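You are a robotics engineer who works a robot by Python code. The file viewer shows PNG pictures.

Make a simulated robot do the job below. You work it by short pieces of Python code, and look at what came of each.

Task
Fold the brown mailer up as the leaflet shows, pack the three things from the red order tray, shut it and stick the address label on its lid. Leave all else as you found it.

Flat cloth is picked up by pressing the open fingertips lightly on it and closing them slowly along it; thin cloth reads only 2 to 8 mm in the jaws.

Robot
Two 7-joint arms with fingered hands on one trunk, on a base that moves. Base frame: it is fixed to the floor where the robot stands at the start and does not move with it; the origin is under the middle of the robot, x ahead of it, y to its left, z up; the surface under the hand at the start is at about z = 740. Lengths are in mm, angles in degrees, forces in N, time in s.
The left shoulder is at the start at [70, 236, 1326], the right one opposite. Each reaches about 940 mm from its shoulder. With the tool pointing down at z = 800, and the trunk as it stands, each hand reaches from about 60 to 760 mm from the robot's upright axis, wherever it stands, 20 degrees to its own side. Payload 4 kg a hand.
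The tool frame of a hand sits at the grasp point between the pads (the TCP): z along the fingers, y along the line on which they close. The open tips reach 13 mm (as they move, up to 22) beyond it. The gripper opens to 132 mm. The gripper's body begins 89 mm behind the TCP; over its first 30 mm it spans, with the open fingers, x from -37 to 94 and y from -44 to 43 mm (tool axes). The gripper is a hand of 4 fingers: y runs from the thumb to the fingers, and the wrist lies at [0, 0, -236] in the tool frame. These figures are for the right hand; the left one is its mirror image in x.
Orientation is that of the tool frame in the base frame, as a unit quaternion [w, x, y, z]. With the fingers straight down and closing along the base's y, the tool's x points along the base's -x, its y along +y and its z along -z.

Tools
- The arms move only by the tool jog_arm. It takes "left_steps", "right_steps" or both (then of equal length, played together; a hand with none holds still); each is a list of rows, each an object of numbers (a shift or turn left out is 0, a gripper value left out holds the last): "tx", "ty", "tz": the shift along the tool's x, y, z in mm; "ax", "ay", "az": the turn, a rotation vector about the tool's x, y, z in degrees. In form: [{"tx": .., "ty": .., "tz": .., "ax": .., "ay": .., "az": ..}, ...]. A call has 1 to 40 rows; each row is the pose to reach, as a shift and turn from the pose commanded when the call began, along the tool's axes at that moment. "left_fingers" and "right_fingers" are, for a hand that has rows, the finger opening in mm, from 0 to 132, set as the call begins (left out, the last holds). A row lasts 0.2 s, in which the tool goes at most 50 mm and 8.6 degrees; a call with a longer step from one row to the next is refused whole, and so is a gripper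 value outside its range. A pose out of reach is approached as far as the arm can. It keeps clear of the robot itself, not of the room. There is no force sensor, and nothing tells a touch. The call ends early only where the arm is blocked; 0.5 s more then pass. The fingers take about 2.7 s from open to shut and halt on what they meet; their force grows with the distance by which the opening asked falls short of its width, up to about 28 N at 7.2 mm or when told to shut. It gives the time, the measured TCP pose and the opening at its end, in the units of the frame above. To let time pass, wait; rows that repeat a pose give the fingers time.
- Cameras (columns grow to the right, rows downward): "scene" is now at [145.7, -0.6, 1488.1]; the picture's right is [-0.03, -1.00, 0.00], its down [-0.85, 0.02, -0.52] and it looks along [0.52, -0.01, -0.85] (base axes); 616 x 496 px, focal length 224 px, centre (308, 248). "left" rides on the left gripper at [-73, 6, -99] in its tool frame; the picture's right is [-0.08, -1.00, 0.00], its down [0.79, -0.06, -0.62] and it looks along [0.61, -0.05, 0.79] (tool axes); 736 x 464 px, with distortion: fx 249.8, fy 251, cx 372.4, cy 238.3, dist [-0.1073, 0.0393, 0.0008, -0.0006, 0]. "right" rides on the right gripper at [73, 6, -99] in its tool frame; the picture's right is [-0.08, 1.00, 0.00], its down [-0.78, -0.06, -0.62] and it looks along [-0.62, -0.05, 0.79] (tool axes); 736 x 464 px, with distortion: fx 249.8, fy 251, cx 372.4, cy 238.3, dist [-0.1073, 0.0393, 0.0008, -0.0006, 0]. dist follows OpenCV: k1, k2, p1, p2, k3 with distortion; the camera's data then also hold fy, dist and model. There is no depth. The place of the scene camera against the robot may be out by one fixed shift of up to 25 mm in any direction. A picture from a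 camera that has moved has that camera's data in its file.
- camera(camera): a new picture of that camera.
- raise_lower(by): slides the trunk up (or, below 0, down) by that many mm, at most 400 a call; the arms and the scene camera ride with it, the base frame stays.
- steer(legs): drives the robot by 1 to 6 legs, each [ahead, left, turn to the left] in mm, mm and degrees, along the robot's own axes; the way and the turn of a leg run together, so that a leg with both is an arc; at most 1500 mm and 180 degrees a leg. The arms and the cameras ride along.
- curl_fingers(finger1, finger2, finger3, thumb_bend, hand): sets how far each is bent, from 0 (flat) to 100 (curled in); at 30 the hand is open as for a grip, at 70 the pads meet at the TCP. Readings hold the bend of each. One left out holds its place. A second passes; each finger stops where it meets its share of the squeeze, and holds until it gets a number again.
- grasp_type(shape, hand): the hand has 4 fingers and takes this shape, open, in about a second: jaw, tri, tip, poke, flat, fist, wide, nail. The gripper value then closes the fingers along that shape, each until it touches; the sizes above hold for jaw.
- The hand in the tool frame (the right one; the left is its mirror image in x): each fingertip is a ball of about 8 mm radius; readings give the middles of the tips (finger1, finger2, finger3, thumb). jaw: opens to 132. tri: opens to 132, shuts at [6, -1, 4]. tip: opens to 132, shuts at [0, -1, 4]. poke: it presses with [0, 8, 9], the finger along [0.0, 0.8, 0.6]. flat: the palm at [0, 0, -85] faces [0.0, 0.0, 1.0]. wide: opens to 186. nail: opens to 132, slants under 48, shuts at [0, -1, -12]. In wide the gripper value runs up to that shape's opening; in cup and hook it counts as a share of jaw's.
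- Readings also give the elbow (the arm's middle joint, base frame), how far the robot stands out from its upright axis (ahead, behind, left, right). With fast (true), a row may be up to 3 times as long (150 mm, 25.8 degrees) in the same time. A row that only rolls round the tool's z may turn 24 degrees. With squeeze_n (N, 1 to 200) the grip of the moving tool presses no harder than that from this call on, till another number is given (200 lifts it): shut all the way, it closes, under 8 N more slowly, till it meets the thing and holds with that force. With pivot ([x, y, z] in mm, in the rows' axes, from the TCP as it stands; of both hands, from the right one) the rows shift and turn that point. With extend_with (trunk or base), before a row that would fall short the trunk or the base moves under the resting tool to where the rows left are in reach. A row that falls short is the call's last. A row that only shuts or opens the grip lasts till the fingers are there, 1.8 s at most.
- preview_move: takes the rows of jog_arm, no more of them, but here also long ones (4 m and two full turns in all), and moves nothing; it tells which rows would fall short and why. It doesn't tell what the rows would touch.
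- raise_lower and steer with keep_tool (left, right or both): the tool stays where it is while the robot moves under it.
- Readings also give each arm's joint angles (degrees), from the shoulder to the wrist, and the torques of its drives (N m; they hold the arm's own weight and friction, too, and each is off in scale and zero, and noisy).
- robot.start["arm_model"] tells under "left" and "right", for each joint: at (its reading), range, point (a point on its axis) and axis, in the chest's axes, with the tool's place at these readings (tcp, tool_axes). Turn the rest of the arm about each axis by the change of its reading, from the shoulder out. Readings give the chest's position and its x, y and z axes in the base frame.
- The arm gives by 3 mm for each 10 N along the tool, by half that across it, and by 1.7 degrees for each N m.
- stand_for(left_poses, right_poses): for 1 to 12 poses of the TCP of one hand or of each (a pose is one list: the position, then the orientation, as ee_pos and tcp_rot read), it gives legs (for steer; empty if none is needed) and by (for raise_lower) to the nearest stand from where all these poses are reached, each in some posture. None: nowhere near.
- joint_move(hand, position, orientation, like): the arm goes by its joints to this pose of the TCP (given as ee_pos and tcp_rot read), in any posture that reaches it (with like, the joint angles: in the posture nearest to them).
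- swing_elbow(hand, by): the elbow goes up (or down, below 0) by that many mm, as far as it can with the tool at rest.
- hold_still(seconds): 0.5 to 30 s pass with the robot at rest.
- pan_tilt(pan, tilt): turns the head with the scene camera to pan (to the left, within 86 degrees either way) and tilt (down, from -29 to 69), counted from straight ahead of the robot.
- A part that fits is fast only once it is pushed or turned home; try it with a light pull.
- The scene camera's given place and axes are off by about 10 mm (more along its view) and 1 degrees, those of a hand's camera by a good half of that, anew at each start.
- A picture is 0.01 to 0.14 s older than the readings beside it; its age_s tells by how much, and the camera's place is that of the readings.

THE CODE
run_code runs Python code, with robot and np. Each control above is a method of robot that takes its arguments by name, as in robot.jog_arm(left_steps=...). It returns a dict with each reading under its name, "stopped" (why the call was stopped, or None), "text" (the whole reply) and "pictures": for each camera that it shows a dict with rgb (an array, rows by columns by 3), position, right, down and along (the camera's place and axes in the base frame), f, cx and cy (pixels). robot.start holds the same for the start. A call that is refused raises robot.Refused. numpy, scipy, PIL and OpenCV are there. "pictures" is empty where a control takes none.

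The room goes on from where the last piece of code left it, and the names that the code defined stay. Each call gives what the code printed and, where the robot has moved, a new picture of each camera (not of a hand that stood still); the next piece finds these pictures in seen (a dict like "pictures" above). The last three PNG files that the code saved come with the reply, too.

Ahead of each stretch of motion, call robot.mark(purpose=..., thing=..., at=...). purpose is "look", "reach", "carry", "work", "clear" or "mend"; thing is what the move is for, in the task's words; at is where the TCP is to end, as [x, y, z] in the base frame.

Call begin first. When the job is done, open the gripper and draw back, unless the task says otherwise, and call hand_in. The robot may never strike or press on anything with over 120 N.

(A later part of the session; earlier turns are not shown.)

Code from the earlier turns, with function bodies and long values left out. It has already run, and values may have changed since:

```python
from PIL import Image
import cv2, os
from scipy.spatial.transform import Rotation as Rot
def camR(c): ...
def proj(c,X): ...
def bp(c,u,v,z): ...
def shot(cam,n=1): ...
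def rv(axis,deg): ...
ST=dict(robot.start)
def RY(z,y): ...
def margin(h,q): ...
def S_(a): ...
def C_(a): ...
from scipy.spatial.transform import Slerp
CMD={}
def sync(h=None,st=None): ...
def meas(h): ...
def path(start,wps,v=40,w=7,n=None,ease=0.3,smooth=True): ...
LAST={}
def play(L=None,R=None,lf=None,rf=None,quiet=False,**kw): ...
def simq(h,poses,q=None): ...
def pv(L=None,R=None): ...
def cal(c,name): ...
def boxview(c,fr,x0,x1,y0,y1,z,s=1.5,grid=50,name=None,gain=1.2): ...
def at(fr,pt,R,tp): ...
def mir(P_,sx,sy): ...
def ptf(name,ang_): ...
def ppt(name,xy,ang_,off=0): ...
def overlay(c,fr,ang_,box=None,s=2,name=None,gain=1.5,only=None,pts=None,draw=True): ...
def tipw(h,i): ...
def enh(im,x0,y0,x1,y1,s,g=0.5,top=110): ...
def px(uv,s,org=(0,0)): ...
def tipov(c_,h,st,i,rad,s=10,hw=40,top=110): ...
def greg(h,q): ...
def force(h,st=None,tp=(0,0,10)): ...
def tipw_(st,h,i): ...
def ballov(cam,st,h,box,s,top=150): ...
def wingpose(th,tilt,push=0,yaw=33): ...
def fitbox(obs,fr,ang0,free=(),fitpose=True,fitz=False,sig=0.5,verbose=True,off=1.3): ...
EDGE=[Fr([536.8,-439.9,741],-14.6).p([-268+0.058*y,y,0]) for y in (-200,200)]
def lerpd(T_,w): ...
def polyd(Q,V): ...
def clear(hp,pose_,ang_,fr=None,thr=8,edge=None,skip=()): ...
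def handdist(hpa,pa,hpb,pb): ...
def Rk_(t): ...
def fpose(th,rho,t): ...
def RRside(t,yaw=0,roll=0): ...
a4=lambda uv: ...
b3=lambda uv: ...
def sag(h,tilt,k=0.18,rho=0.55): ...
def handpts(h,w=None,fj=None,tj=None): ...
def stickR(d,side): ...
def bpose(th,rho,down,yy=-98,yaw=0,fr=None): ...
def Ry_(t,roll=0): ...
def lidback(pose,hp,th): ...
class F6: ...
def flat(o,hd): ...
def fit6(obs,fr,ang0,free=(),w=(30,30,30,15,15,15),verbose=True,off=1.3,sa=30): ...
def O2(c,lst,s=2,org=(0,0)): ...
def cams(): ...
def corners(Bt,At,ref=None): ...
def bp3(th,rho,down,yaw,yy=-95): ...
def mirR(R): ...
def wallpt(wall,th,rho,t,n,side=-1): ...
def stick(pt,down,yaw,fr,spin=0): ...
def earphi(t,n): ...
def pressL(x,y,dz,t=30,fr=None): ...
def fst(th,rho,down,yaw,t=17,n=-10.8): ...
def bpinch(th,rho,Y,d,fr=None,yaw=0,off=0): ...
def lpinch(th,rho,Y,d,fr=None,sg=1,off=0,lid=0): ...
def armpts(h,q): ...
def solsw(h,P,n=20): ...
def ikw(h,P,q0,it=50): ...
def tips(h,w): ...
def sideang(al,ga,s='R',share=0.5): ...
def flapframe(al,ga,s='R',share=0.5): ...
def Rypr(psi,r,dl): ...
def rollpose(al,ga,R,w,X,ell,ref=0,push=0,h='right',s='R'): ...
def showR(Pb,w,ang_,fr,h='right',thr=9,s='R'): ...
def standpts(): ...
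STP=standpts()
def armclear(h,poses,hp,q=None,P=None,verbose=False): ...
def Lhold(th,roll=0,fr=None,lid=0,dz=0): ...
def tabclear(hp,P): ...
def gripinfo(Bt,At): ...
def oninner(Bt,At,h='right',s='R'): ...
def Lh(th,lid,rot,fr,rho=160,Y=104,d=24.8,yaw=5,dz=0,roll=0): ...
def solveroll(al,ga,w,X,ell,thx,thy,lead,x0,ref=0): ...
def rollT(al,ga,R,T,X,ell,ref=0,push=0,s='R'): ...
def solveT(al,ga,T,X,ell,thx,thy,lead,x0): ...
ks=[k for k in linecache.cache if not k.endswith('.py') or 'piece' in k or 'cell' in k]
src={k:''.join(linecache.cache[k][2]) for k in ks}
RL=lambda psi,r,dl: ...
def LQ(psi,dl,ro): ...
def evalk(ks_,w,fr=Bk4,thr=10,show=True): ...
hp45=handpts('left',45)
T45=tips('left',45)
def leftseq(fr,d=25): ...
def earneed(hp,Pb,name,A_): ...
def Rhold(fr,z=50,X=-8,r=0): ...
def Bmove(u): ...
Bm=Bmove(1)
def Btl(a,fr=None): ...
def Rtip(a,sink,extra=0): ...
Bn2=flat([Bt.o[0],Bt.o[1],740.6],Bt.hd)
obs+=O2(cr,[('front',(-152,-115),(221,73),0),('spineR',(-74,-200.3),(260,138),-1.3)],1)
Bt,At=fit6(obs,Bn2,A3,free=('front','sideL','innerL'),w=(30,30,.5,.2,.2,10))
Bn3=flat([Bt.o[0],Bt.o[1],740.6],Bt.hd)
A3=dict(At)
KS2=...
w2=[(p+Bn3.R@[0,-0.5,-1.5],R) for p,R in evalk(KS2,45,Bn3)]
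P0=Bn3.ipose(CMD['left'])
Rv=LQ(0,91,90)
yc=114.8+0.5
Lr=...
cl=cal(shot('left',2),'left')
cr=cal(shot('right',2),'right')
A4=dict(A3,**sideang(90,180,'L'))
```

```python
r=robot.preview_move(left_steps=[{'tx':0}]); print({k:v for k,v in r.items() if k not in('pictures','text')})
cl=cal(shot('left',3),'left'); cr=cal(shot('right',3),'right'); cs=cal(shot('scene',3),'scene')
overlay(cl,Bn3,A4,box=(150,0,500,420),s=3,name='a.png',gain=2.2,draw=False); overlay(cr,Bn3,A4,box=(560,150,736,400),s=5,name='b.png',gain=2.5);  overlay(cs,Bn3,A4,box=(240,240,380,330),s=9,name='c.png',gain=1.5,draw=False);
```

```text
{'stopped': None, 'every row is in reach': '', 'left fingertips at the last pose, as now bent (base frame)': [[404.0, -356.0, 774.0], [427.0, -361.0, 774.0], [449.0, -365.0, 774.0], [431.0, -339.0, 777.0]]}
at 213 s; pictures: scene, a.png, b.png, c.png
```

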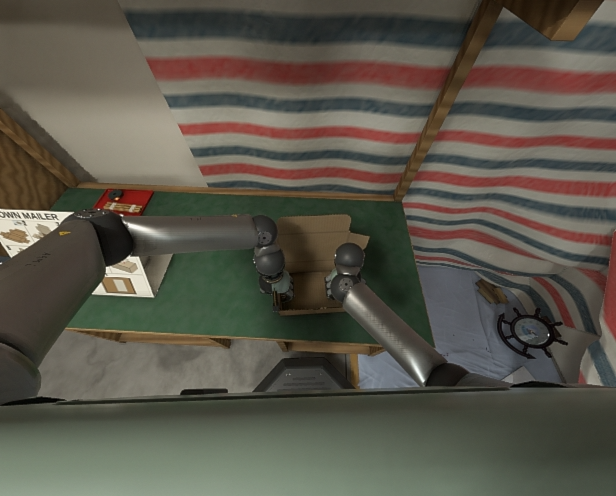

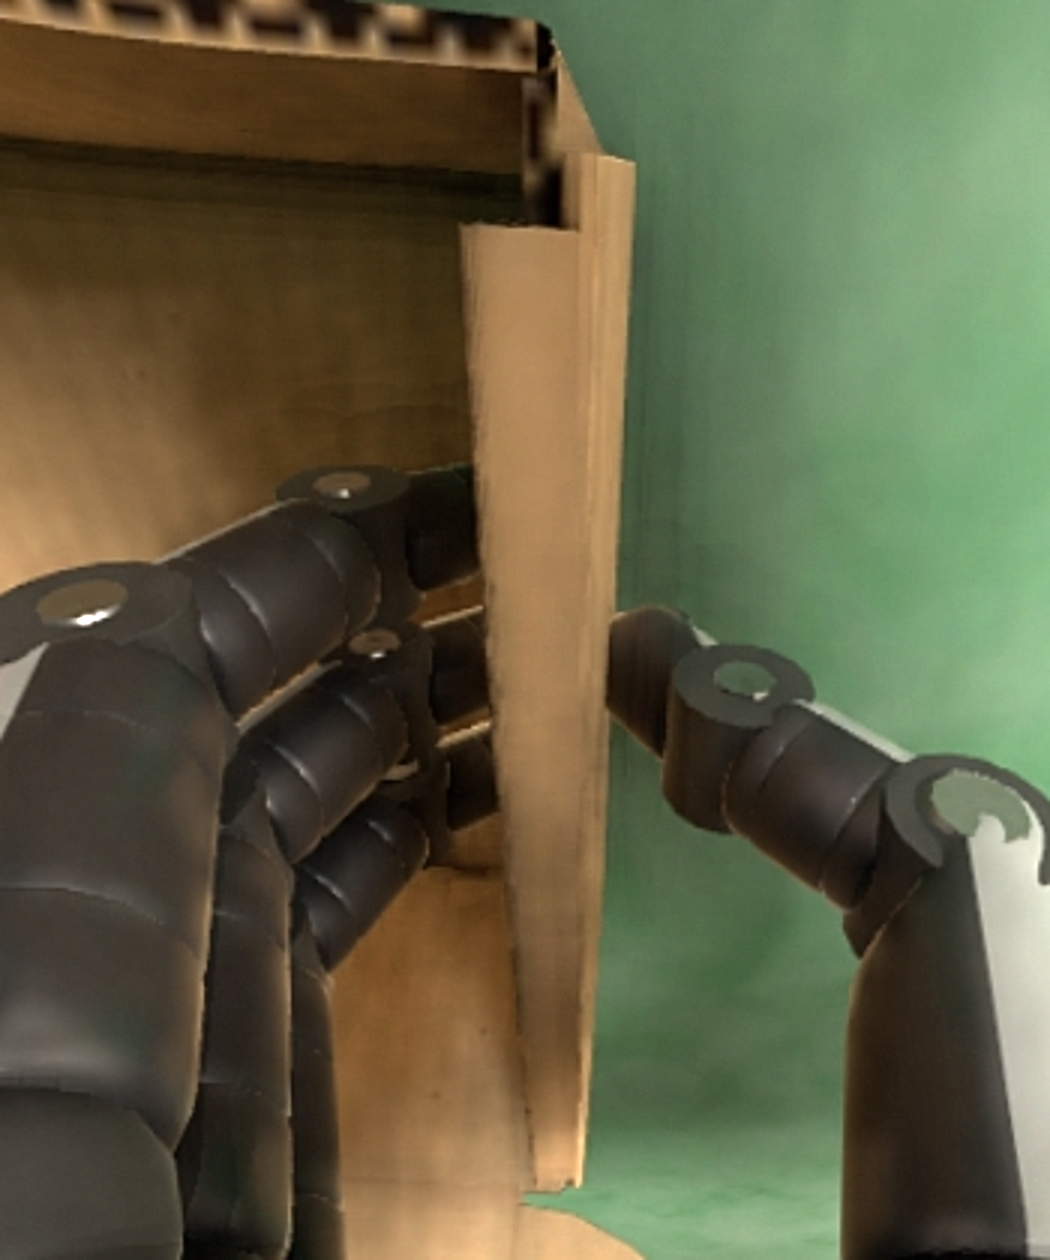

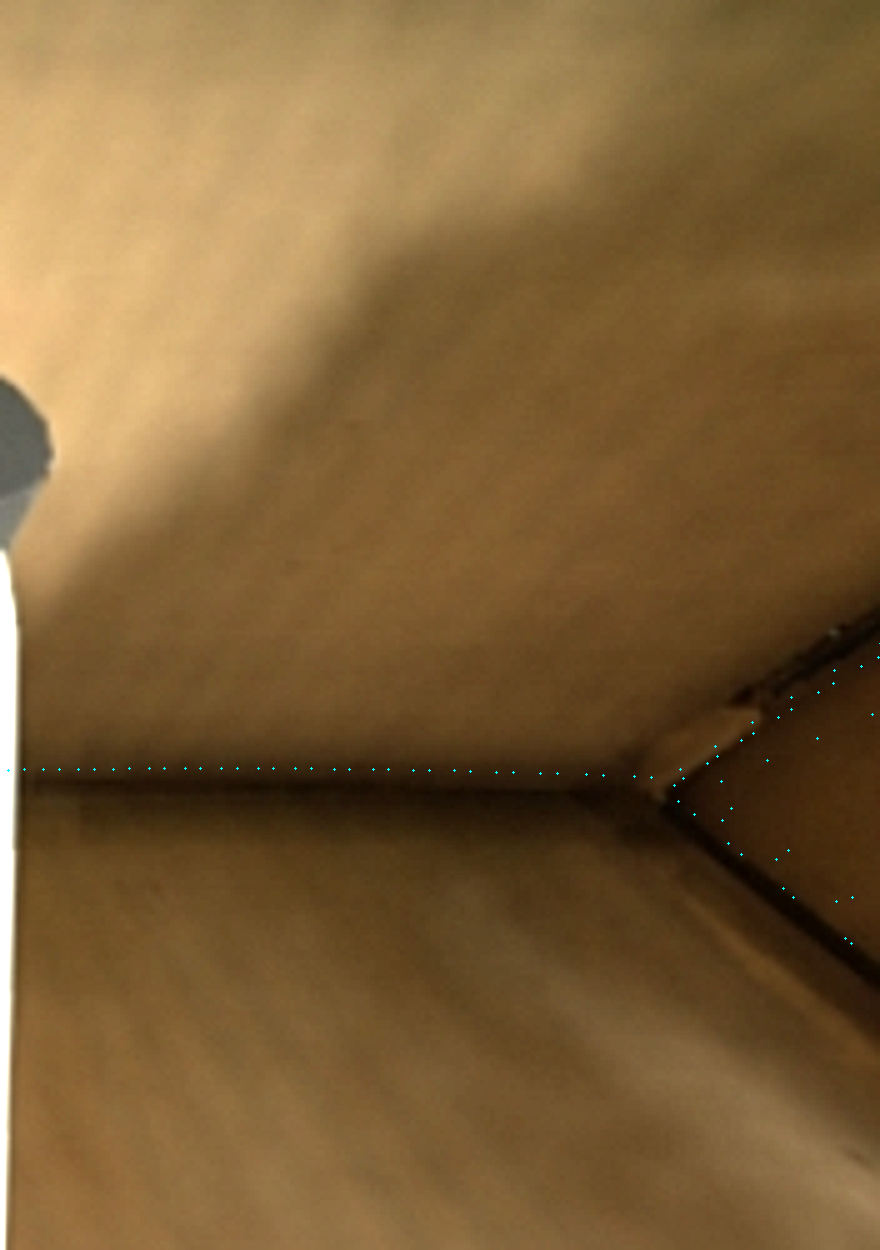

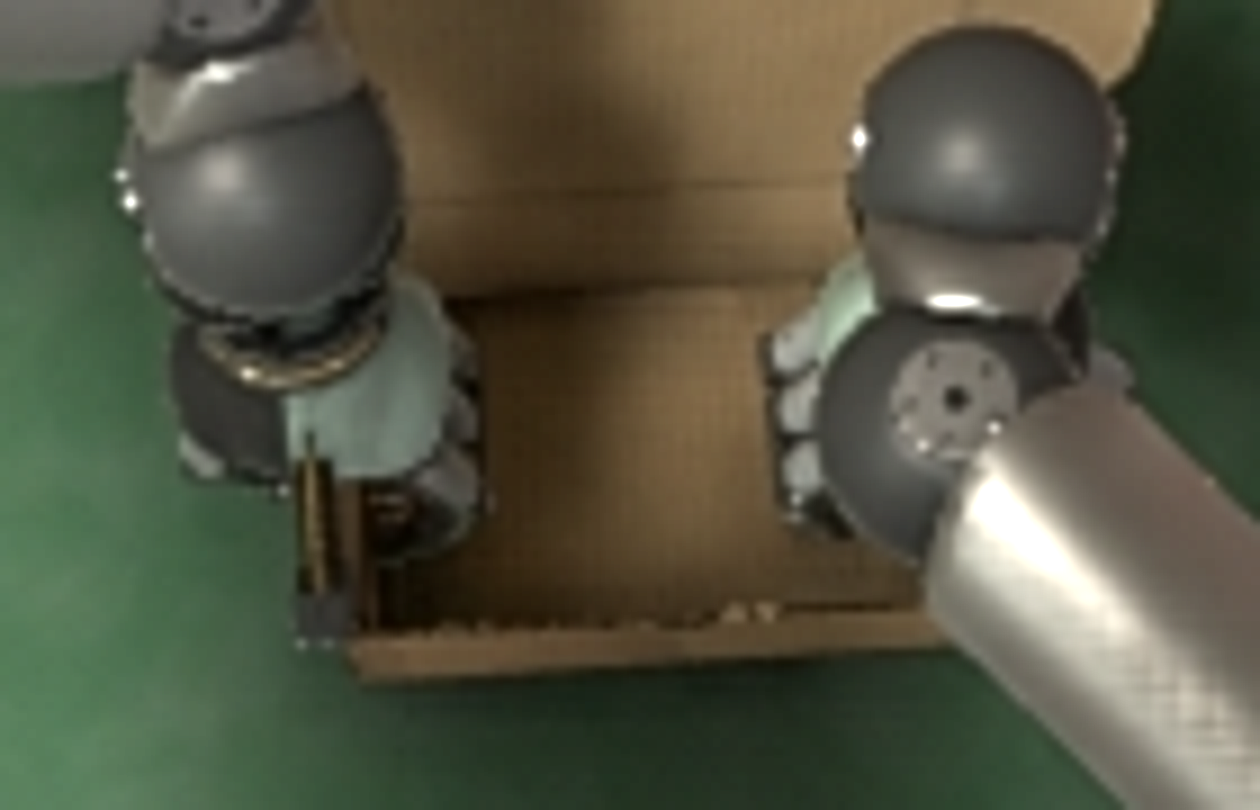

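```python
Tb=flat([0,0,740.6],-17.9)
print('box',Tb.inv(Bn3.o).round(0),Bn3.hd,'robot',Tb.inv([14.9,-321.8,740.6]).round(0),'leaflet',Tb.inv(STP).min(0).round(0),Tb.inv(STP).max(0).round(0),'edge',[Tb.inv(e).round(0) for e in EDGE])
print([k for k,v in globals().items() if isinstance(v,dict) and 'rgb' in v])
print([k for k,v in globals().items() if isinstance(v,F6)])
for k in ks[:40]:
    if 'tray' in src[k].lower() or 'pan_tilt' in src[k]: print(k,src[k][:300].replace('\n',' | '))
c0=cal(robot.start['pictures']['scene'],'scene')
Image.fromarray(np.clip(cv2.resize(c0['rgb'],None,fx=2.4,fy=2.4,interpolation=cv2.INTER_CUBIC)*1.2,0,255).astype(np.uint8)).save('a.png')
```

```text
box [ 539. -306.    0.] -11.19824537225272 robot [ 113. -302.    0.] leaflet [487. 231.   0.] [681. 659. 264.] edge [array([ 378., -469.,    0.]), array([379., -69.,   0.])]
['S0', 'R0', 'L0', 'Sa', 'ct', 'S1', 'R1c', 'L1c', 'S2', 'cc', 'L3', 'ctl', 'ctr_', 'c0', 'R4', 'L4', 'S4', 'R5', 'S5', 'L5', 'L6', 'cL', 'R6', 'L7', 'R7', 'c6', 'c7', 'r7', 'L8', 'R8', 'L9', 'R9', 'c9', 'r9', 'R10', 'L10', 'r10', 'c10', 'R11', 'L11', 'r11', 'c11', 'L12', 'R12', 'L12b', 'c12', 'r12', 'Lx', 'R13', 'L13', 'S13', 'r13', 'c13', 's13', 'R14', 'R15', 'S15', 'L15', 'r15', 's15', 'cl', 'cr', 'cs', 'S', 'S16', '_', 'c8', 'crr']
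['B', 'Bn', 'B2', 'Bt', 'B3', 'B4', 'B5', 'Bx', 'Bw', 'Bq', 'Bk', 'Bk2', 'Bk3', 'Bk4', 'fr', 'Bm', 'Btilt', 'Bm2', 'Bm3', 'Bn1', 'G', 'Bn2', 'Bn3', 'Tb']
at 213 s; pictures: a.png
```

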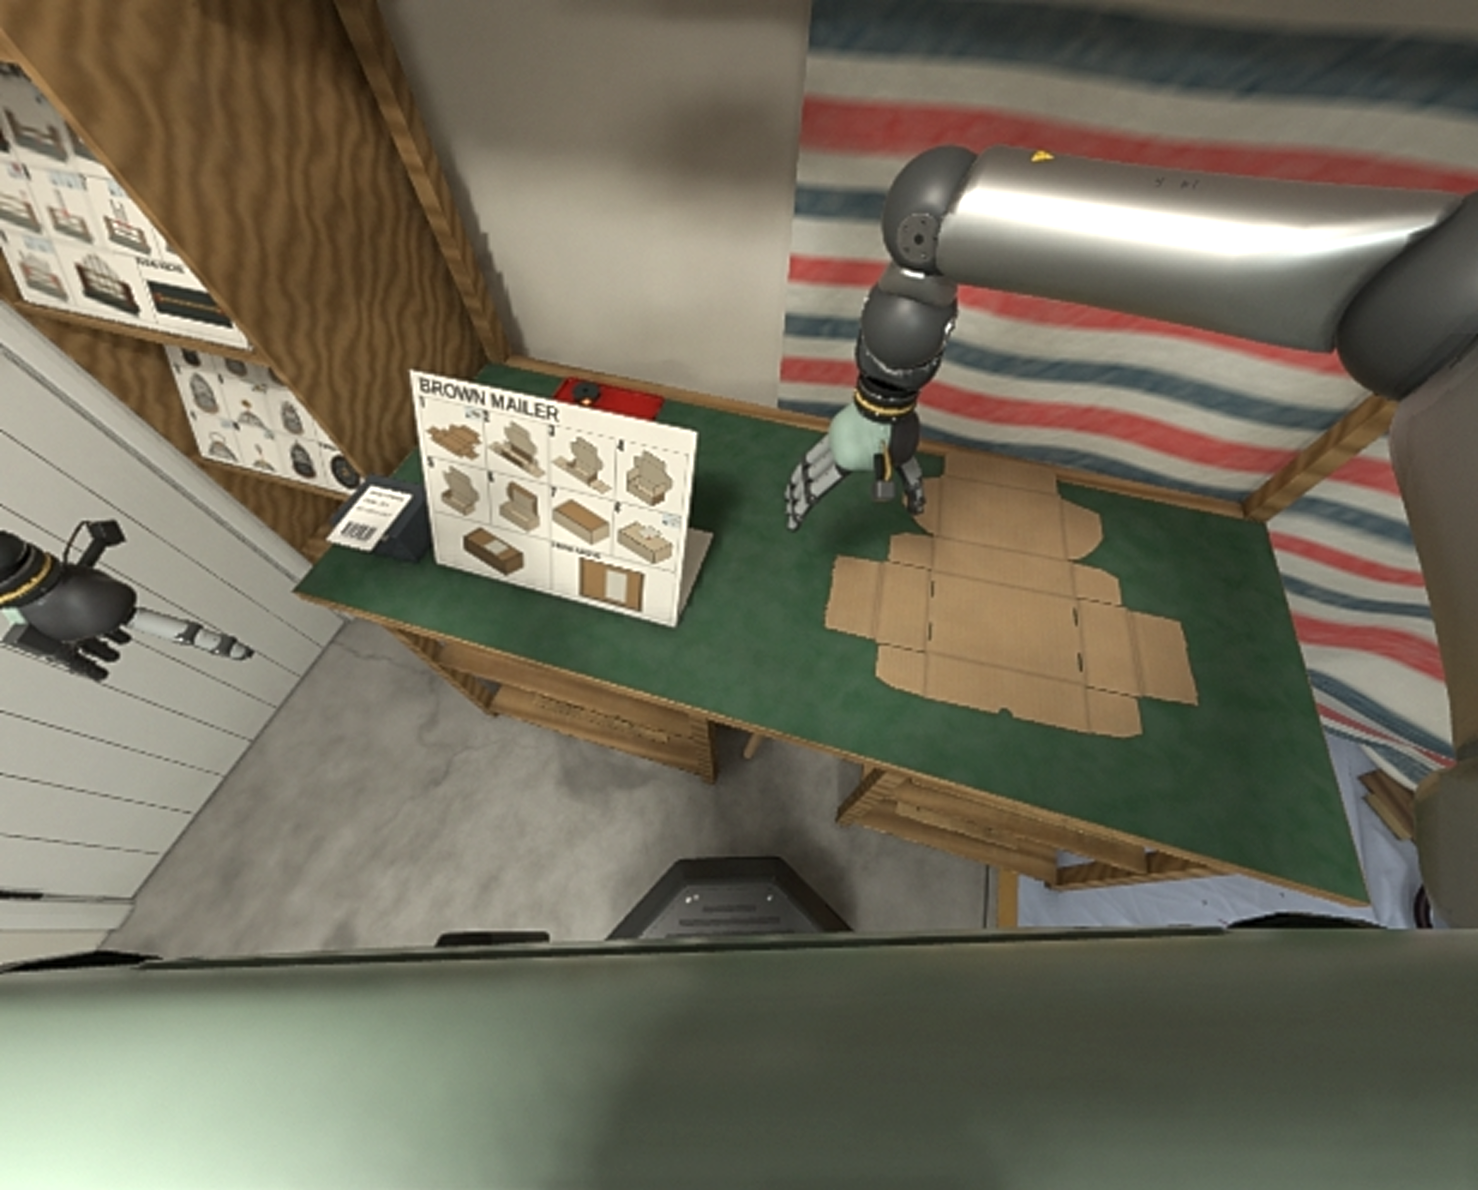

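```python
names=[k for k,v in globals().items() if isinstance(v,dict) and 'rgb' in v and k not in('_','c_','c')]
tc=Tb.p([850,520,10]); out=[]; seenpos=set()
for k in names:
    c=globals()[k]; key=tuple(np.round(np.array(c['position'])/15))
    if key in seenpos: continue
    seenpos.add(key)
    d=(tc-np.array(c['position']))@camR(c).T
    if d[2]<50: continue
    u,v=proj(c,tc); H,W=c['rgb'].shape[:2]
    if -30<u<W+30 and -30<v<H+30 and np.hypot(d[0],d[1])<2.2*d[2]:
        im=boxview(c,Tb,650,1050,300,750,10,s=0.8,grid=100); red=((im[...,0]>110)&(im[...,1]<60)).sum()
        if red>300:
            cv2.putText(im,k,(150,300),0,0.8,(255,255,255),2); out.append((red,k,im)); print(k,Tb.inv(c['position']).round(0),red)
out.sort(key=lambda x:-x[0]); ims=[o[2] for o in out[:8]]
while len(ims)%4: ims.append(ims[0]*0)
Image.fromarray(np.vstack([np.hstack(ims[i:i+4]) for i in range(0,len(ims),4)])).save('a.png')
```

```text
S0 [139.  44. 747.] 6785
R0 [519.   6. 349.] 3272
Sa [137.  30. 745.] 6779
R1c [565.   4. 259.] 14629
S2 [ 258. -291.  747.] 11611
cc [445. -24. 223.] 11131
L3 [604. -74. 197.] 11142
R13 [ 557. -567.  184.] 6533
S13 [ 258. -295.  682.] 5533
cl [ 447. -200.  134.] 4187
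cs [ 254. -298.  761.] 9281
at 213 s; pictures: a.png
```

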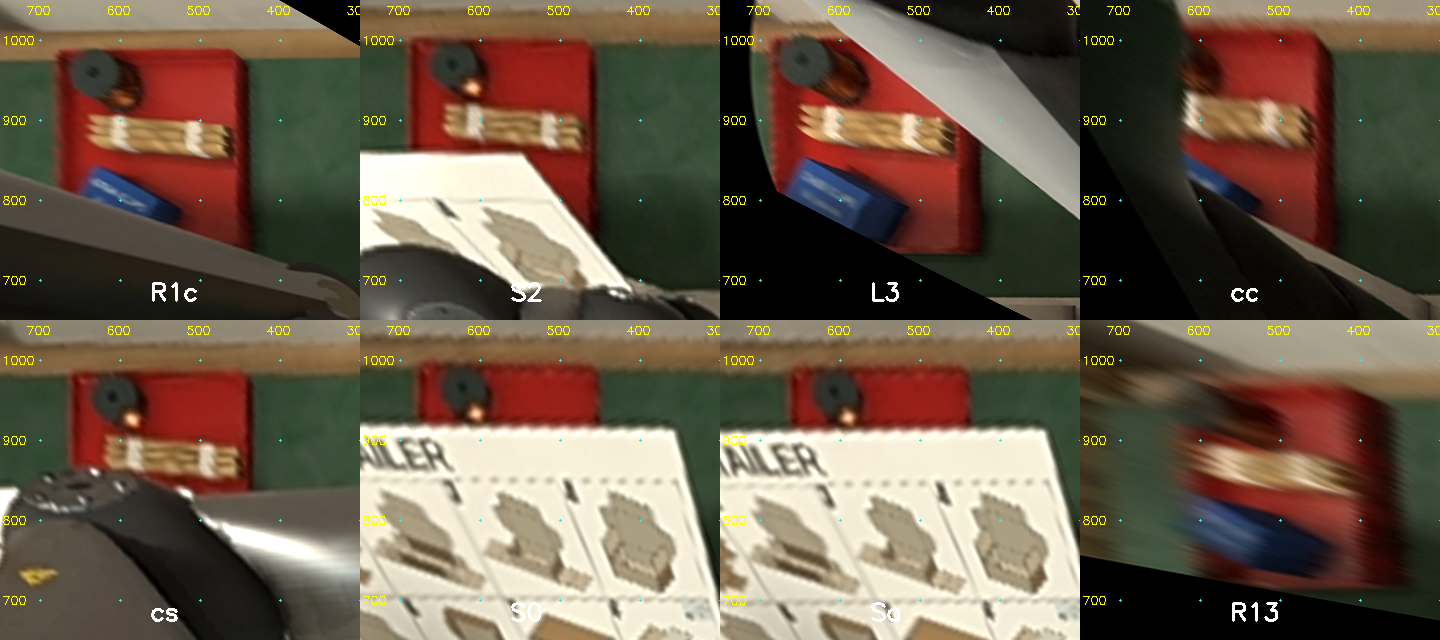

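```python
for nm,(u,v),z in [('ped L right-front foot',(713,783),0),('ped L left-front foot',(491,716),0),('ped R left foot',(838,824),0),('ped R right foot',(1052,888),0),('wall-floor 1',(345,622),0),('wall-floor 2',(130,900),0),('table front-left',(293,594),740),('table back-left',(490,362),740),('table front right',(1368,903),740)]:
    print(nm,Tb.inv(bp(c0,u/2.4,v/2.4,z)).round(0))
for z in (200,300):
    print(z,[bp(c0,u/2.4,v/2.4,z).round(0).tolist() for u,v in ((680,860),(778,858),(850,930),(608,936))])
print(robot.start['stands out'],robot.start['chest position'])
for k in ks:
    if 'steer(' in src[k]: print(k,src[k][:700])
```

```text
ped L right-front foot [ 431.  181. -741.]
ped L left-front foot [ 426.  840. -741.]
ped R left foot [ 426. -158. -741.]
ped R right foot [ 432. -688. -741.]
wall-floor 1 [ 564. 1428. -741.]
wall-floor 2 [-222. 1427. -741.]
table front-left [372. 849.  -1.]
table back-left [994. 853.  -1.]
table front right [ 379. -698.   -1.]
200 [[264.0, 104.0, 200.0], [263.0, -107.0, 200.0], [127.0, -245.0, 200.0], [129.0, 245.0, 200.0]]
300 [[254.0, 96.0, 300.0], [253.0, -99.0, 300.0], [128.0, -226.0, 300.0], [130.0, 225.0, 300.0]]
[622.0, 288.0, 723.0, 453.0] [5.7, 0.9, 1326.9]
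code24 
at 213 s; pictures: none, as the robot has not moved
```

```python
REAL=dict(c=list(ST['chest position']),A=[list(a) for a in ST['chest axes']])
def setchest(n,s,rel,z=1340):
    o=Tb.p([n,s,0]); R=rv((0,0,1),Tb.hd+rel); c=o+R@[5.8,2.2,0]; ST['chest position']=[c[0],c[1],z]; ST['chest axes']=R.T.tolist()
def realchest(): ST['chest position']=REAL['c']; ST['chest axes']=REAL['A']
def Rdown(yang,tilt=0,tdir=0):
    """tool down, closing direction (thumb to fingers) at yang from +X; tips lean tilt deg toward tdir"""
    R=RY((0,0,-1),(C_(yang),S_(yang),0)); return rv((-S_(tdir),C_(tdir),0),-tilt)@R
print(Rdown(0,30,0).round(2))
hp60=handpts('left',60); hp90L=handpts('left',90)
def bestsol(h,P,hp,seeds):
    best=None
    for q0 in seeds:
        q,e,a=ikw(h,P,q0,40)
        if e<1 and a<.5:
            cl_=armclear(h,[P],hp,q)[0]; sc=min(margin(h,q),25)+min(cl_[0],50)
            if best is None or sc>best[0]: best=(sc,q.round(0),round(margin(h,q)),cl_[:2])
    return best
seedsL=[np.array(x,float) for x in ([60,20,-100,50,-60,-20,70],[60,30,-70,50,0,60,0],[70,20,-90,40,-50,30,-60],[60,20,-60,50,-20,70,120],[60,10,-60,50,20,70,-120])]
tg={'spool':Tb.pose(np.array([920,570,25.]),Rdown(-80,25,15)),'stick':Tb.pose(np.array([860,520,18.]),Rdown(-6,8,0)),'stick2':Tb.pose(np.array([860,520,18.]),Rdown(174,8,0)),'blue':Tb.pose(np.array([775,555,22.]),Rdown(-25,0,0)),'box':Tb.pose(np.array([560,-100,22.]),Rdown(0,10,-45))}
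for st in [(120,300,-30,1340),(120,300,-30,1280),(120,220,-30,1280),(120,300,-45,1280),(120,380,-45,1280),(120,300,-15,1280)]:
    setchest(*st); print(st)
    for k,P in tg.items(): print('   ',k,bestsol('left',P,hp60,seedsL))
realchest()
```

```text
[[ 0.   0.9  0.5]
 [ 1.   0.   0. ]
 [ 0.   0.5 -0.9]]
(120, 300, -30, 1340)
    spool (75, array([ 53.,  59., -89.,  56., -35., -16.,  35.]), 49, (77, 'fore'))
    stick (75, array([ 49.,  55., -73.,  52., -55., -10., 105.]), 29, (87, 'fore'))
    stick2 (75, array([  63.,   55., -102.,   56.,  -46.,    1.,  -62.]), 38, (100, 'fore'))
    blue (75, array([ 49.,  65., -81.,  69., -57.,  -5.,  96.]), 27, (68, 'th.2'))
    box (np.float64(56.23379434852063), array([ 44., -17., -48.,  32., -37., -61., 112.]), 6, (136, 'fore'))
(120, 300, -30, 1280)
    spool (75, array([ 59.,  66., -88.,  67., -42., -19.,  38.]), 42, (69, 'fore'))
    stick (np.float64(74.15677156712431), array([ 57.,  62., -79.,  64., -60.,  -9., 113.]), 24, (80, 'fore'))
    stick2 (75, array([  70.,   62., -101.,   66.,  -53.,   -2.,  -60.]), 31, (92, 'fore'))
    blue (np.float64(72.45603617325312), array([ 60.,  71., -89.,  78., -62.,  -3., 101.]), 22, (68, 'th.2'))
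    box (np.float64(58.49038884935305), array([ 51., -15., -51.,  39., -60., -61., 136.]), 8, (107, 'fore'))
(120, 220, -30, 1280)
    spool (75, array([ 56.,  71., -89.,  62., -38., -11.,  32.]), 46, (67, 'fore'))
    stick (75, array([ 53.,  67., -77.,  60., -58.,  -4., 104.]), 26, (78, 'fore'))
    stick2 (75, array([  68.,   67., -101.,   62.,  -51.,    3.,  -68.]), 33, (88, 'fore'))
    blue (75, array([ 56.,  77., -87.,  73., -59.,   1.,  92.]), 25, (68, 'th.2'))
    box (np.float64(63.75389269814559), array([  85.,   -6., -127.,   72.,  -50.,   -3., -158.]), 14, (184, 'fore'))
(120, 300, -45, 1280)
    spool (75, array([ 46.,  86., -90.,  76., -31., -13.,  47.]), 53, (91, 'fore'))
    stick (75, array([ 40.,  84., -77.,  76., -47.,  -1., 122.]), 37, (105, 'fore'))
    stick2 (75, array([ 58.,  84., -98.,  77., -45.,   0., -56.]), 39, (107, 'fore'))
    blue (75, array([ 39.,  92., -83.,  88., -46.,   3., 107.]), 38, (68, 'th.2'))
    box (np.float64(67.79445419729589), array([  85.,    2., -126.,   69.,  -51.,   -2., -154.]), 18, (180, 'fore'))
(120, 380, -45, 1280)
    spool (75, array([ 51.,  80., -89.,  79., -39., -20.,  51.]), 45, (95, 'fore'))
    stick (75, array([ 44.,  77., -73.,  77., -54.,  -8., 126.]), 30, (103, 'fore'))
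    stick2 (75, array([ 63.,  78., -98.,  78., -50.,  -5., -50.]), 34, (110, 'fore'))
    blue (75, array([ 43.,  86., -79.,  90., -54.,  -3., 113.]), 30, (68, 'th.2'))
    box (np.float64(64.65324797014053), array([ 54.,  -8., -45.,  33., -56., -59., 137.]), 15, (102, 'fore'))
(120, 300, -15, 1280)
    spool (75, array([ 66.,  40., -90.,  49., -46., -18.,  29.]), 38, (52, 'fore'))
    stick (np.float64(72.95840841136257), array([ 69.,  35., -92.,  43., -61.,  -5., 107.]), 23, (70, 'fore'))
    stick2 (75, array([  75.,   34., -107.,   46.,  -56.,    4.,  -65.]), 28, (78, 'fore'))
    blue (np.float64(70.17692669927322), array([  73.,   47., -102.,   64.,  -64.,   -0.,   99.]), 20, (68, 'th.2'))
    box None
at 213 s; pictures: none, as the robot has not moved
```

```python
def robframe(): 
    x,y,h=ST['robot x, y, heading']; return flat([x,y,0],h)
RF=robframe()
Bp=Bn3.moved(t=(22,190,0)); print(Tb.inv(Bp.o))
HL=Bn3.ipose(CMD['left']); PR=Bn3.ipose(CMD['right'])
park=RF.pose(np.array([390,-290,1000.]),Rdown(90,12,0))
Rr=path(CMD['right'],[Bn3.pose(PR[0]+[0,0,60],PR[1]),Bn3.pose(PR[0]+[0,-5,125],Rypr(90,0,90)),park],v=[30,40,40],w=8)
Ls=[CMD['left']]*3+path(CMD['left'],[Bp.pose(HL[0]+[0,0,1.],HL[1])],v=30,ease=0.8)
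print(len(Rr),len(Ls),[Bn3.inv(p[0]).round(0).tolist() for p in Rr[:5]],pv(Ls,Rr),simq('left',Ls),simq('right',Rr),armclear('left',Ls,hp45)[0])
robot.mark(purpose='carry',thing='brown mailer: slide it nearer the order tray',at=[float(x) for x in Ls[-1][0]])
r=play(Ls,Rr); print(ST['left_fingertips'])
robot.mark(purpose='clear',thing='brown mailer: left wall',at=[float(x) for x in CMD['left'][0]])
r=play([CMD['left']],lf=50); print(ST['left_fingertips'])
cl=cal(shot('left',2),'left'); cr=cal(shot('right',2),'right'); cs=cal(shot('scene',2),'scene')
overlay(cl,Bp,A4,name='a.png',gain=1.8); overlay(cr,Bp,A4,name='b.png',gain=1.5);
```

```text
[ 538.5 -115.1    0. ]
  ik fails at [ 387.  -567.9  862.4] 5 0 [  -3.   -0.  -12.  115.   -7. -112.  -74.]
  ik fails at [ 385.4 -573.7  895.1] 36 1 [  -7.   -1.   -9.  120.   -7. -112.  -76.]
  ik fails at [ 379.  -588.1  924.3] 60 1 [ -11.   -1.   -7.  125.   -7. -112.  -78.]
  ik fails at [ 368.2 -610.4  950.2] 81 3 [ -15.   -1.   -4.  130.   -7. -112.  -81.]
  ik fails at [ 354.7 -637.8  971.8] 97 4 [ -19.   -2.    0.  135.   -7. -112.  -85.]
  ik fails at [ 340.2 -667.1  988.4] 104 4 [ -21.   -6.    6.  140.   -7. -112.  -92.]
  ik fails at [ 326.4 -694.8 1000. ] 95 3 [ -19.  -10.   12.  141.   -7. -112. -100.]
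10 13 [[-9.0, -112.0, 31.0], [-9.0, -112.0, 54.0], [-9.0, -112.0, 83.0], [-9.0, -115.0, 122.0], [-10.0, -121.0, 154.0]] right hand would fall short: row 5, 6, 7, 8, 9, 10, 11, 12, 13 (row 5: joint 6 at its end (1 is at the shoulder); short by 10.0 mm and 1.0 degrees; another posture of the arm reaches the last pose; with extend_with the robot looks for a place from which the ro (array([ 62.,  49., -99.,  99., -63., -23.,  49.]), 14) (array([ -19.,  -10.,   12.,  141.,   -7., -112., -100.]), 3) (172, 'th.2', 12)
left pos [ 438.9 -320.1  777.1] err [ -50.5 -159.2    1. ] rot err [-0.3  0.5 -0. ] w 13.0 q [  62.   26. -100.   96.  -71.  -27.   70.]
right pos [ 387.4 -571.1  885.9] err [  61.   123.7 -114.1] rot err [ 1.8 10.9  2.2] w 69.9 q [  -2.    2.  -15.  119.    1. -115.  -79.]
[[-22.8, 20.4, 3.0], [0.1, 19.6, 3.6], [22.7, 20.1, 4.4], [0.0, -2.1, 0.8]]
left pos [ 438.9 -319.9  777.1] err [ -50.5 -159.     1. ] rot err [-0.2  0.3 -0.2] w 53.7 q [  62.   26. -100.   96.  -71.  -27.   70.]
[[-22.7, 37.6, 5.9], [-0.5, 36.9, 5.7], [22.8, 37.9, 5.3], [-0.5, -33.8, 4.0]]
at 217 s; pictures: scene, right, left, a.png, b.png
```

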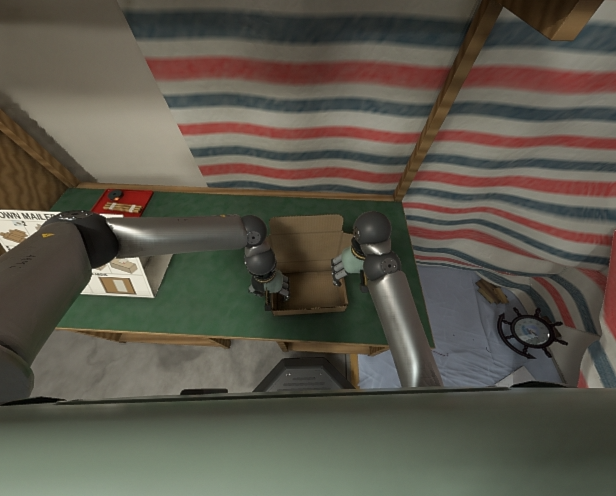

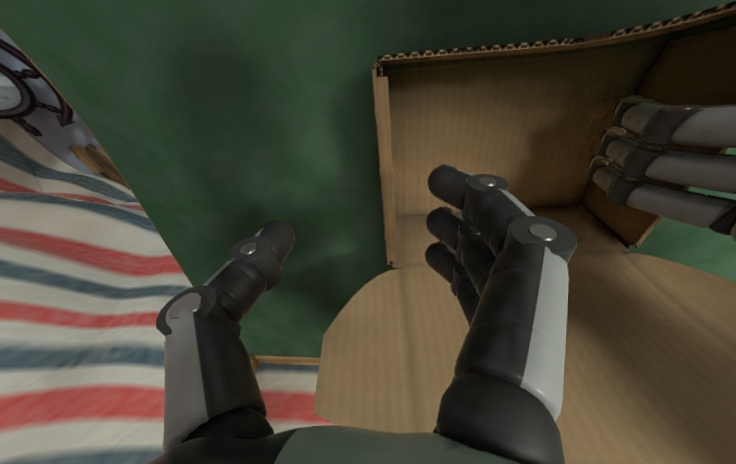

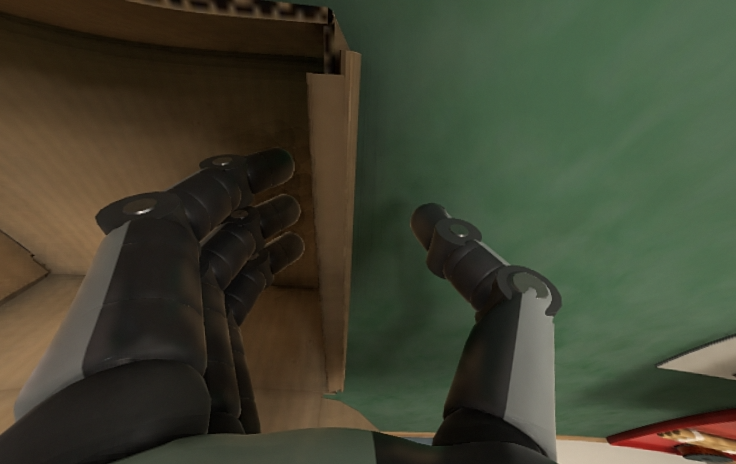

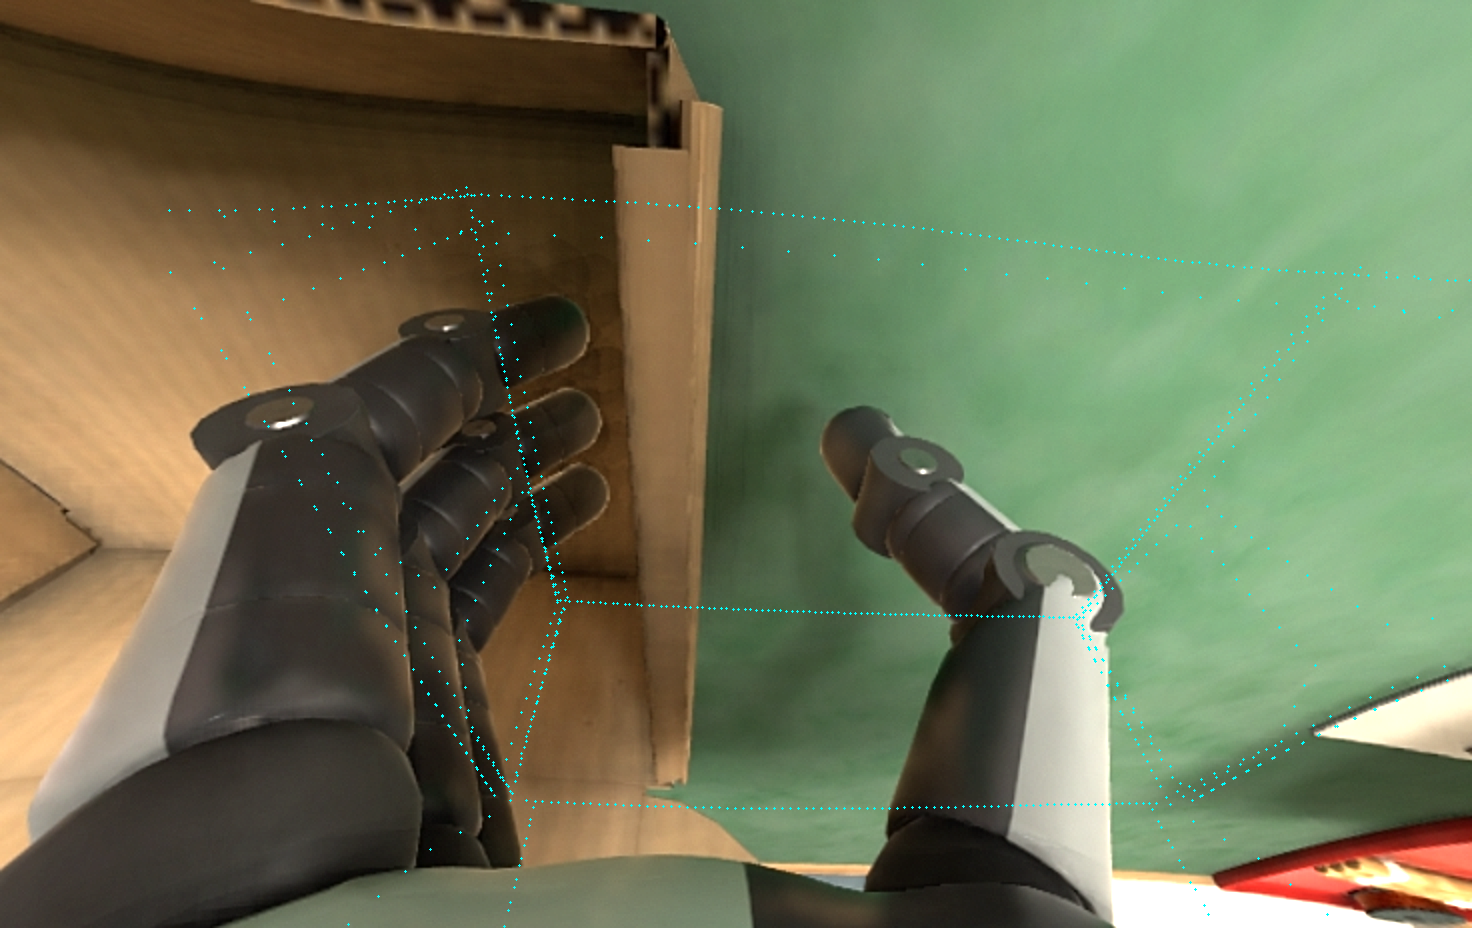

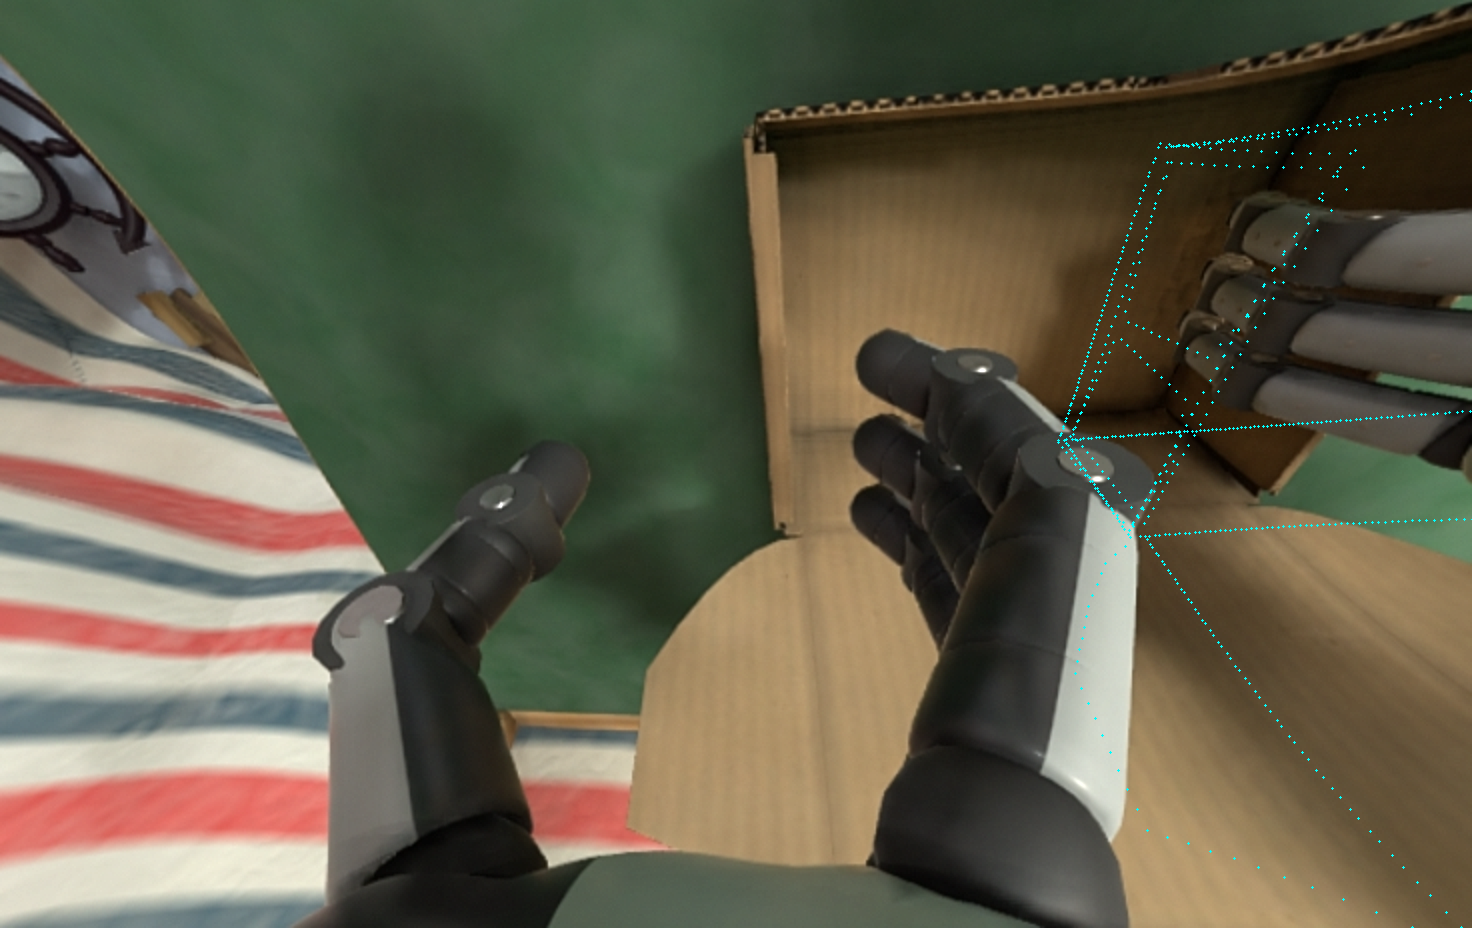

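```python
r=robot.preview_move(left_steps=[{'tx':0}],right_steps=[{'tx':0}]); print({k:v for k,v in r.items() if 'fingertips' in k})
print(np.array([tipw('left',i) for i in range(4)]).round(0).tolist(),np.array([tipw('right',i) for i in range(4)]).round(0).tolist())
print(Ls[4][0],meas('left')[0],Rr[4][0],meas('right')[0])
print(LAST['r']['text'][:300])
def go(L=None,R=None,**kw):
    s=pv(L,R); assert 'every row is in reach' in s, s
    r=play(L,R,**kw)
    for h,x in (('left',L),('right',R)):
        if x and np.linalg.norm(meas(h)[0]-CMD[h][0])>15: raise RuntimeError(h+' fell short: '+r['text'][:400])
    return r
```

```text
{'left fingertips at the last pose, as now bent (base frame)': [[408.0, -352.0, 772.0], [430.0, -356.0, 772.0], [453.0, -361.0, 772.0], [444.0, -287.0, 775.0]], 'right fingertips at the last pose, as now bent (base frame)': [[372.0, -525.0, 880.0], [395.0, -529.0, 879.0], [417.0, -533.0, 881.0], [378.0, -615.0, 883.0]]}
[[409.0, -352.0, 771.0], [431.0, -356.0, 771.0], [454.0, -361.0, 771.0], [445.0, -287.0, 774.0]] [[373.0, -524.0, 880.0], [396.0, -529.0, 880.0], [418.0, -533.0, 880.0], [379.0, -615.0, 883.0]]
[ 438.1 -320.6  775.2] [ 438.9 -319.9  777.1] [ 385.4 -573.7  895.1] [ 387.4 -571.   885.8]
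clock: 217.2
left_ee_pos: [438.9, -319.9, 777.1]
left_tcp_rot: [-0.007, 0.995, -0.099, -0.002]
left_gripper_width: 53.7
left_shape: wide
left_bend: [52.0, 53.0, 53.0, 55.0]
left_fingertips: [[-22.7, 37.6, 5.9], [-0.5, 36.9, 5.7], [22.8, 37.9, 5.3], [-0.5, -33.8, 4.0]]
left_joint angles: [62.2, 26.0,
at 217 s; pictures: scene
```

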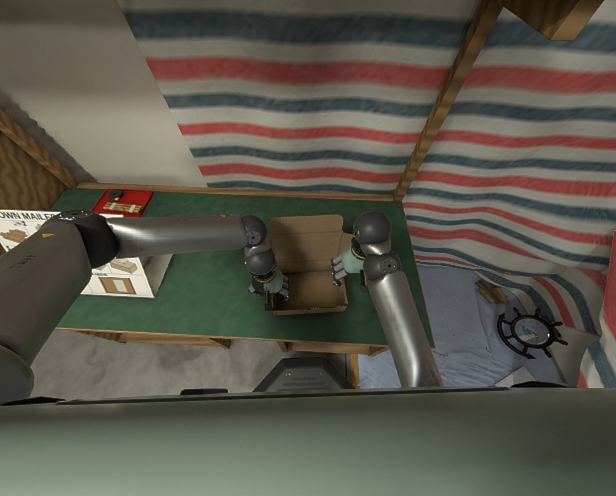

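```python
sync(); CMD['left']=(CMD['left'][0]-[0.8,0.5,1.0],CMD['left'][1])
RF=robframe(); print(RF.inv(CMD['right'][0]).round(0))
Bq1=Bn3.moved(t=Bn3.R.T@(Ls[4][0]-Bn3.pose(*HL)[0])*[1,1,0]); T50=np.array(ST['left_fingertips'])
for pk,t in (([440,-340,930],35),([400,-340,930],45),([460,-320,960],45)):
    park=RF.pose(np.array(pk,float),Rdown(90,t,0)); Rr=path(CMD['right'],[park],v=30,w=7); print(pk,t,len(Rr),simq('right',Rr),pv(None,Rr))
Bp=Bn3.moved(t=(22,190,0)); Rv=LQ(0,90,90)
hook=lambda fr,gap,X=8: at(fr,[X,110-7.8-gap,32],Rv,T50[1])
print(Bq1.inv(tipw('left',1)).round(1),clear(handpts('left',53),hook(Bq1,0),A4,Bq1,thr=25))
```

```text
[ 420. -155.  886.]
  ik fails at [ 385.  -589.5  890.2] 5 0 [  -5.   -0.   -9.  121.   -5. -112.  -78.]
[440, -340, 930] 35 8 (array([  -5.,  -20.,   21.,  132.,   50.,  -88., -169.]), 3) right hand would fall short: row 6, 8 (row 6: the arm would meet the robot's body; short by 14.0 mm and 3.0 degrees; another posture of the arm reaches the last pose; with extend_with the robot looks for a place from which the rows are in reach)
  ik fails at [ 338.4 -707.   920.2] 5 1 [ -15.  -20.   10.  138.   57.  -83. -169.]
  ik fails at [ 330.8 -728.2  925.6] 18 5 [ -13.  -20.   13.  140.   56.  -85. -169.]
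  ik fails at [ 324.5 -745.8  930. ] 29 8 [ -11.  -20.   16.  141.   54.  -87. -169.]
[400, -340, 930] 45 8 (array([ -11.,  -20.,   16.,  141.,   54.,  -87., -169.]), 3) right hand would fall short: row 5, 6, 7, 8 (row 5: the arm would meet the robot's body; short by 11.0 mm and 3.0 degrees; another posture of the arm reaches the last pose; with extend_with the robot looks for a place from which the rows are in reach)
  ik fails at [ 387.5 -723.3  952.6] 5 1 [  -7.  -20.   11.  136.   57.  -83. -169.]
  ik fails at [ 387.5 -740.3  960. ] 14 4 [  -5.  -20.   14.  136.   55.  -85. -169.]
[460, -320, 960] 45 8 (array([  -5.,  -20.,   14.,  136.,   55.,  -85., -169.]), 3) right hand would fall short: row 6, 7, 8 (row 6: the arm would meet the robot's body; short by 20.0 mm and 5.0 degrees; another posture of the arm reaches the last pose; with extend_with the robot looks for a place from which the rows are in reach)
[-10.   78.3  30.3] base:f1.0tip 22+, earFL:f1.0tip 2+, earBL:f3.0tip 2+, wingL:block 22+, sideL:f1.0tip 5+, spineL:f1.1 11+, innerL:f1.0tip -1-, table:f1.0tip 25
at 217 s; pictures: scene
```

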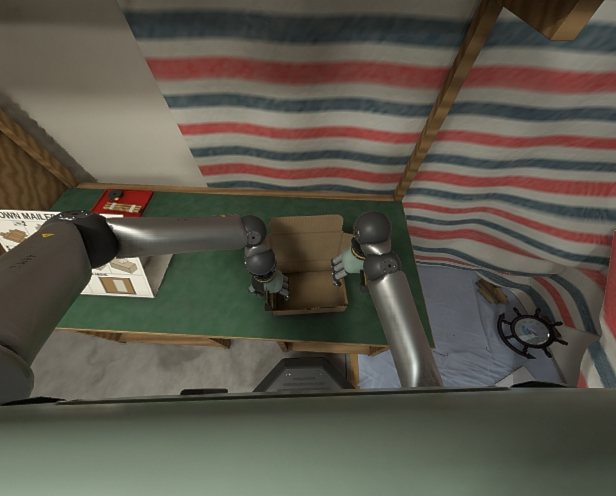

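```python
def standframe(n,s,rel): o=Tb.p([n,s,0]); return flat([o[0],o[1],0],Tb.hd+rel)
SP=standframe(120,200,-35)
Pend=Tb.pose(np.array([700,430,345.]),Rdown(-45,0,0)); Prob=SP.ipose(Pend); Ppre=RF.pose(*Prob); print(Prob[0].round(0),Tb.inv(Ppre[0]).round(0))
Ls=path(CMD['left'],[hook(Bq1,-2),hook(Bp,0)],v=[16,32],ease=0.7)
up=at(Bp,[2,90,105],Rv,T50[1]); b_=at(Bp,[6,94,50],Rv,T50[1])
Lu=path(Ls[-1],[b_,up,(Tb.p([470,110,270]),Slerp([0,1],Rot.from_matrix([up[1],Ppre[1]]))(0.6).as_matrix()),Ppre],v=[14,30,42,42],w=8.2)
print(len(Ls),len(Lu),simq('left',Ls+Lu),armclear('left',Ls+Lu,hp90L),pv(Ls+Lu))
for P_ in Lu[:8]: print(Bp.inv(P_[0]).round(0),clear(handpts('left',54),P_,A4,Bp,thr=20))
```

```text
[ 343.  521. 1086.] [415. 244. 345.]
  ik fails at [ 475.4   20.  1049.5] 102 13 [ 153.   79. -144.  123.  -81.    6.  102.]
  ik fails at [ 473.4   49.6 1063.7] 52 1 [ 138.   78. -144.  117.  -81.    6.  105.]
  ik fails at [ 471.7   78.3 1075.7] 127 13 [ 152.   80. -144.  114.  -81.    7.  105.]
  ik fails at [ 470.2  104.8 1085.6] 93 1 [ 138.   81. -144.  107.  -81.    6.  104.]
11 16 (array([ 138.,   81., -144.,  107.,  -81.,    6.,  104.]), 3) ((136, 'th.2', 10), array([ 138.,   81., -144.,  107.,  -81.,    6.,  104.]), array([-344.,  573.,  640.])) left hand would fall short: row 24, 25, 26, 27 (row 24: joint 3, 5 at its end (1 is at the shoulder); short by 21.0 mm and 4.0 degrees; another posture of the arm reaches the last pose; with extend_with the robot looks for a place from which the rows are in re
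[  8. 135.  43.] earFL:f1.0tip 6+, earBL:f3.0tip 6+, sideL:f1.0tip 10+, spineL:f1.1 15+, innerL:f1.0tip 4-
[  7. 131.  53.] earFL:f1.0tip 10+, earBL:f3.0tip 10+, sideL:f1.0tip 13+, spineL:f2.1 18+, innerL:f1.0tip 7-
[  5. 129.  71.] earFL:f1.0tip 12+, earBL:f3.0tip 12+, sideL:f1.0tip 15+, spineL:f1.0tip 13+, innerL:f1.0tip 9-
[  4. 127.  98.] spineL:f1.0tip 16-, innerL:f1.0tip 16-
[  1. 128. 124.] 
[ -4. 135. 150.] 
[-11. 149. 177.] 
[-19. 168. 204.]
at 217 s; pictures: scene
```

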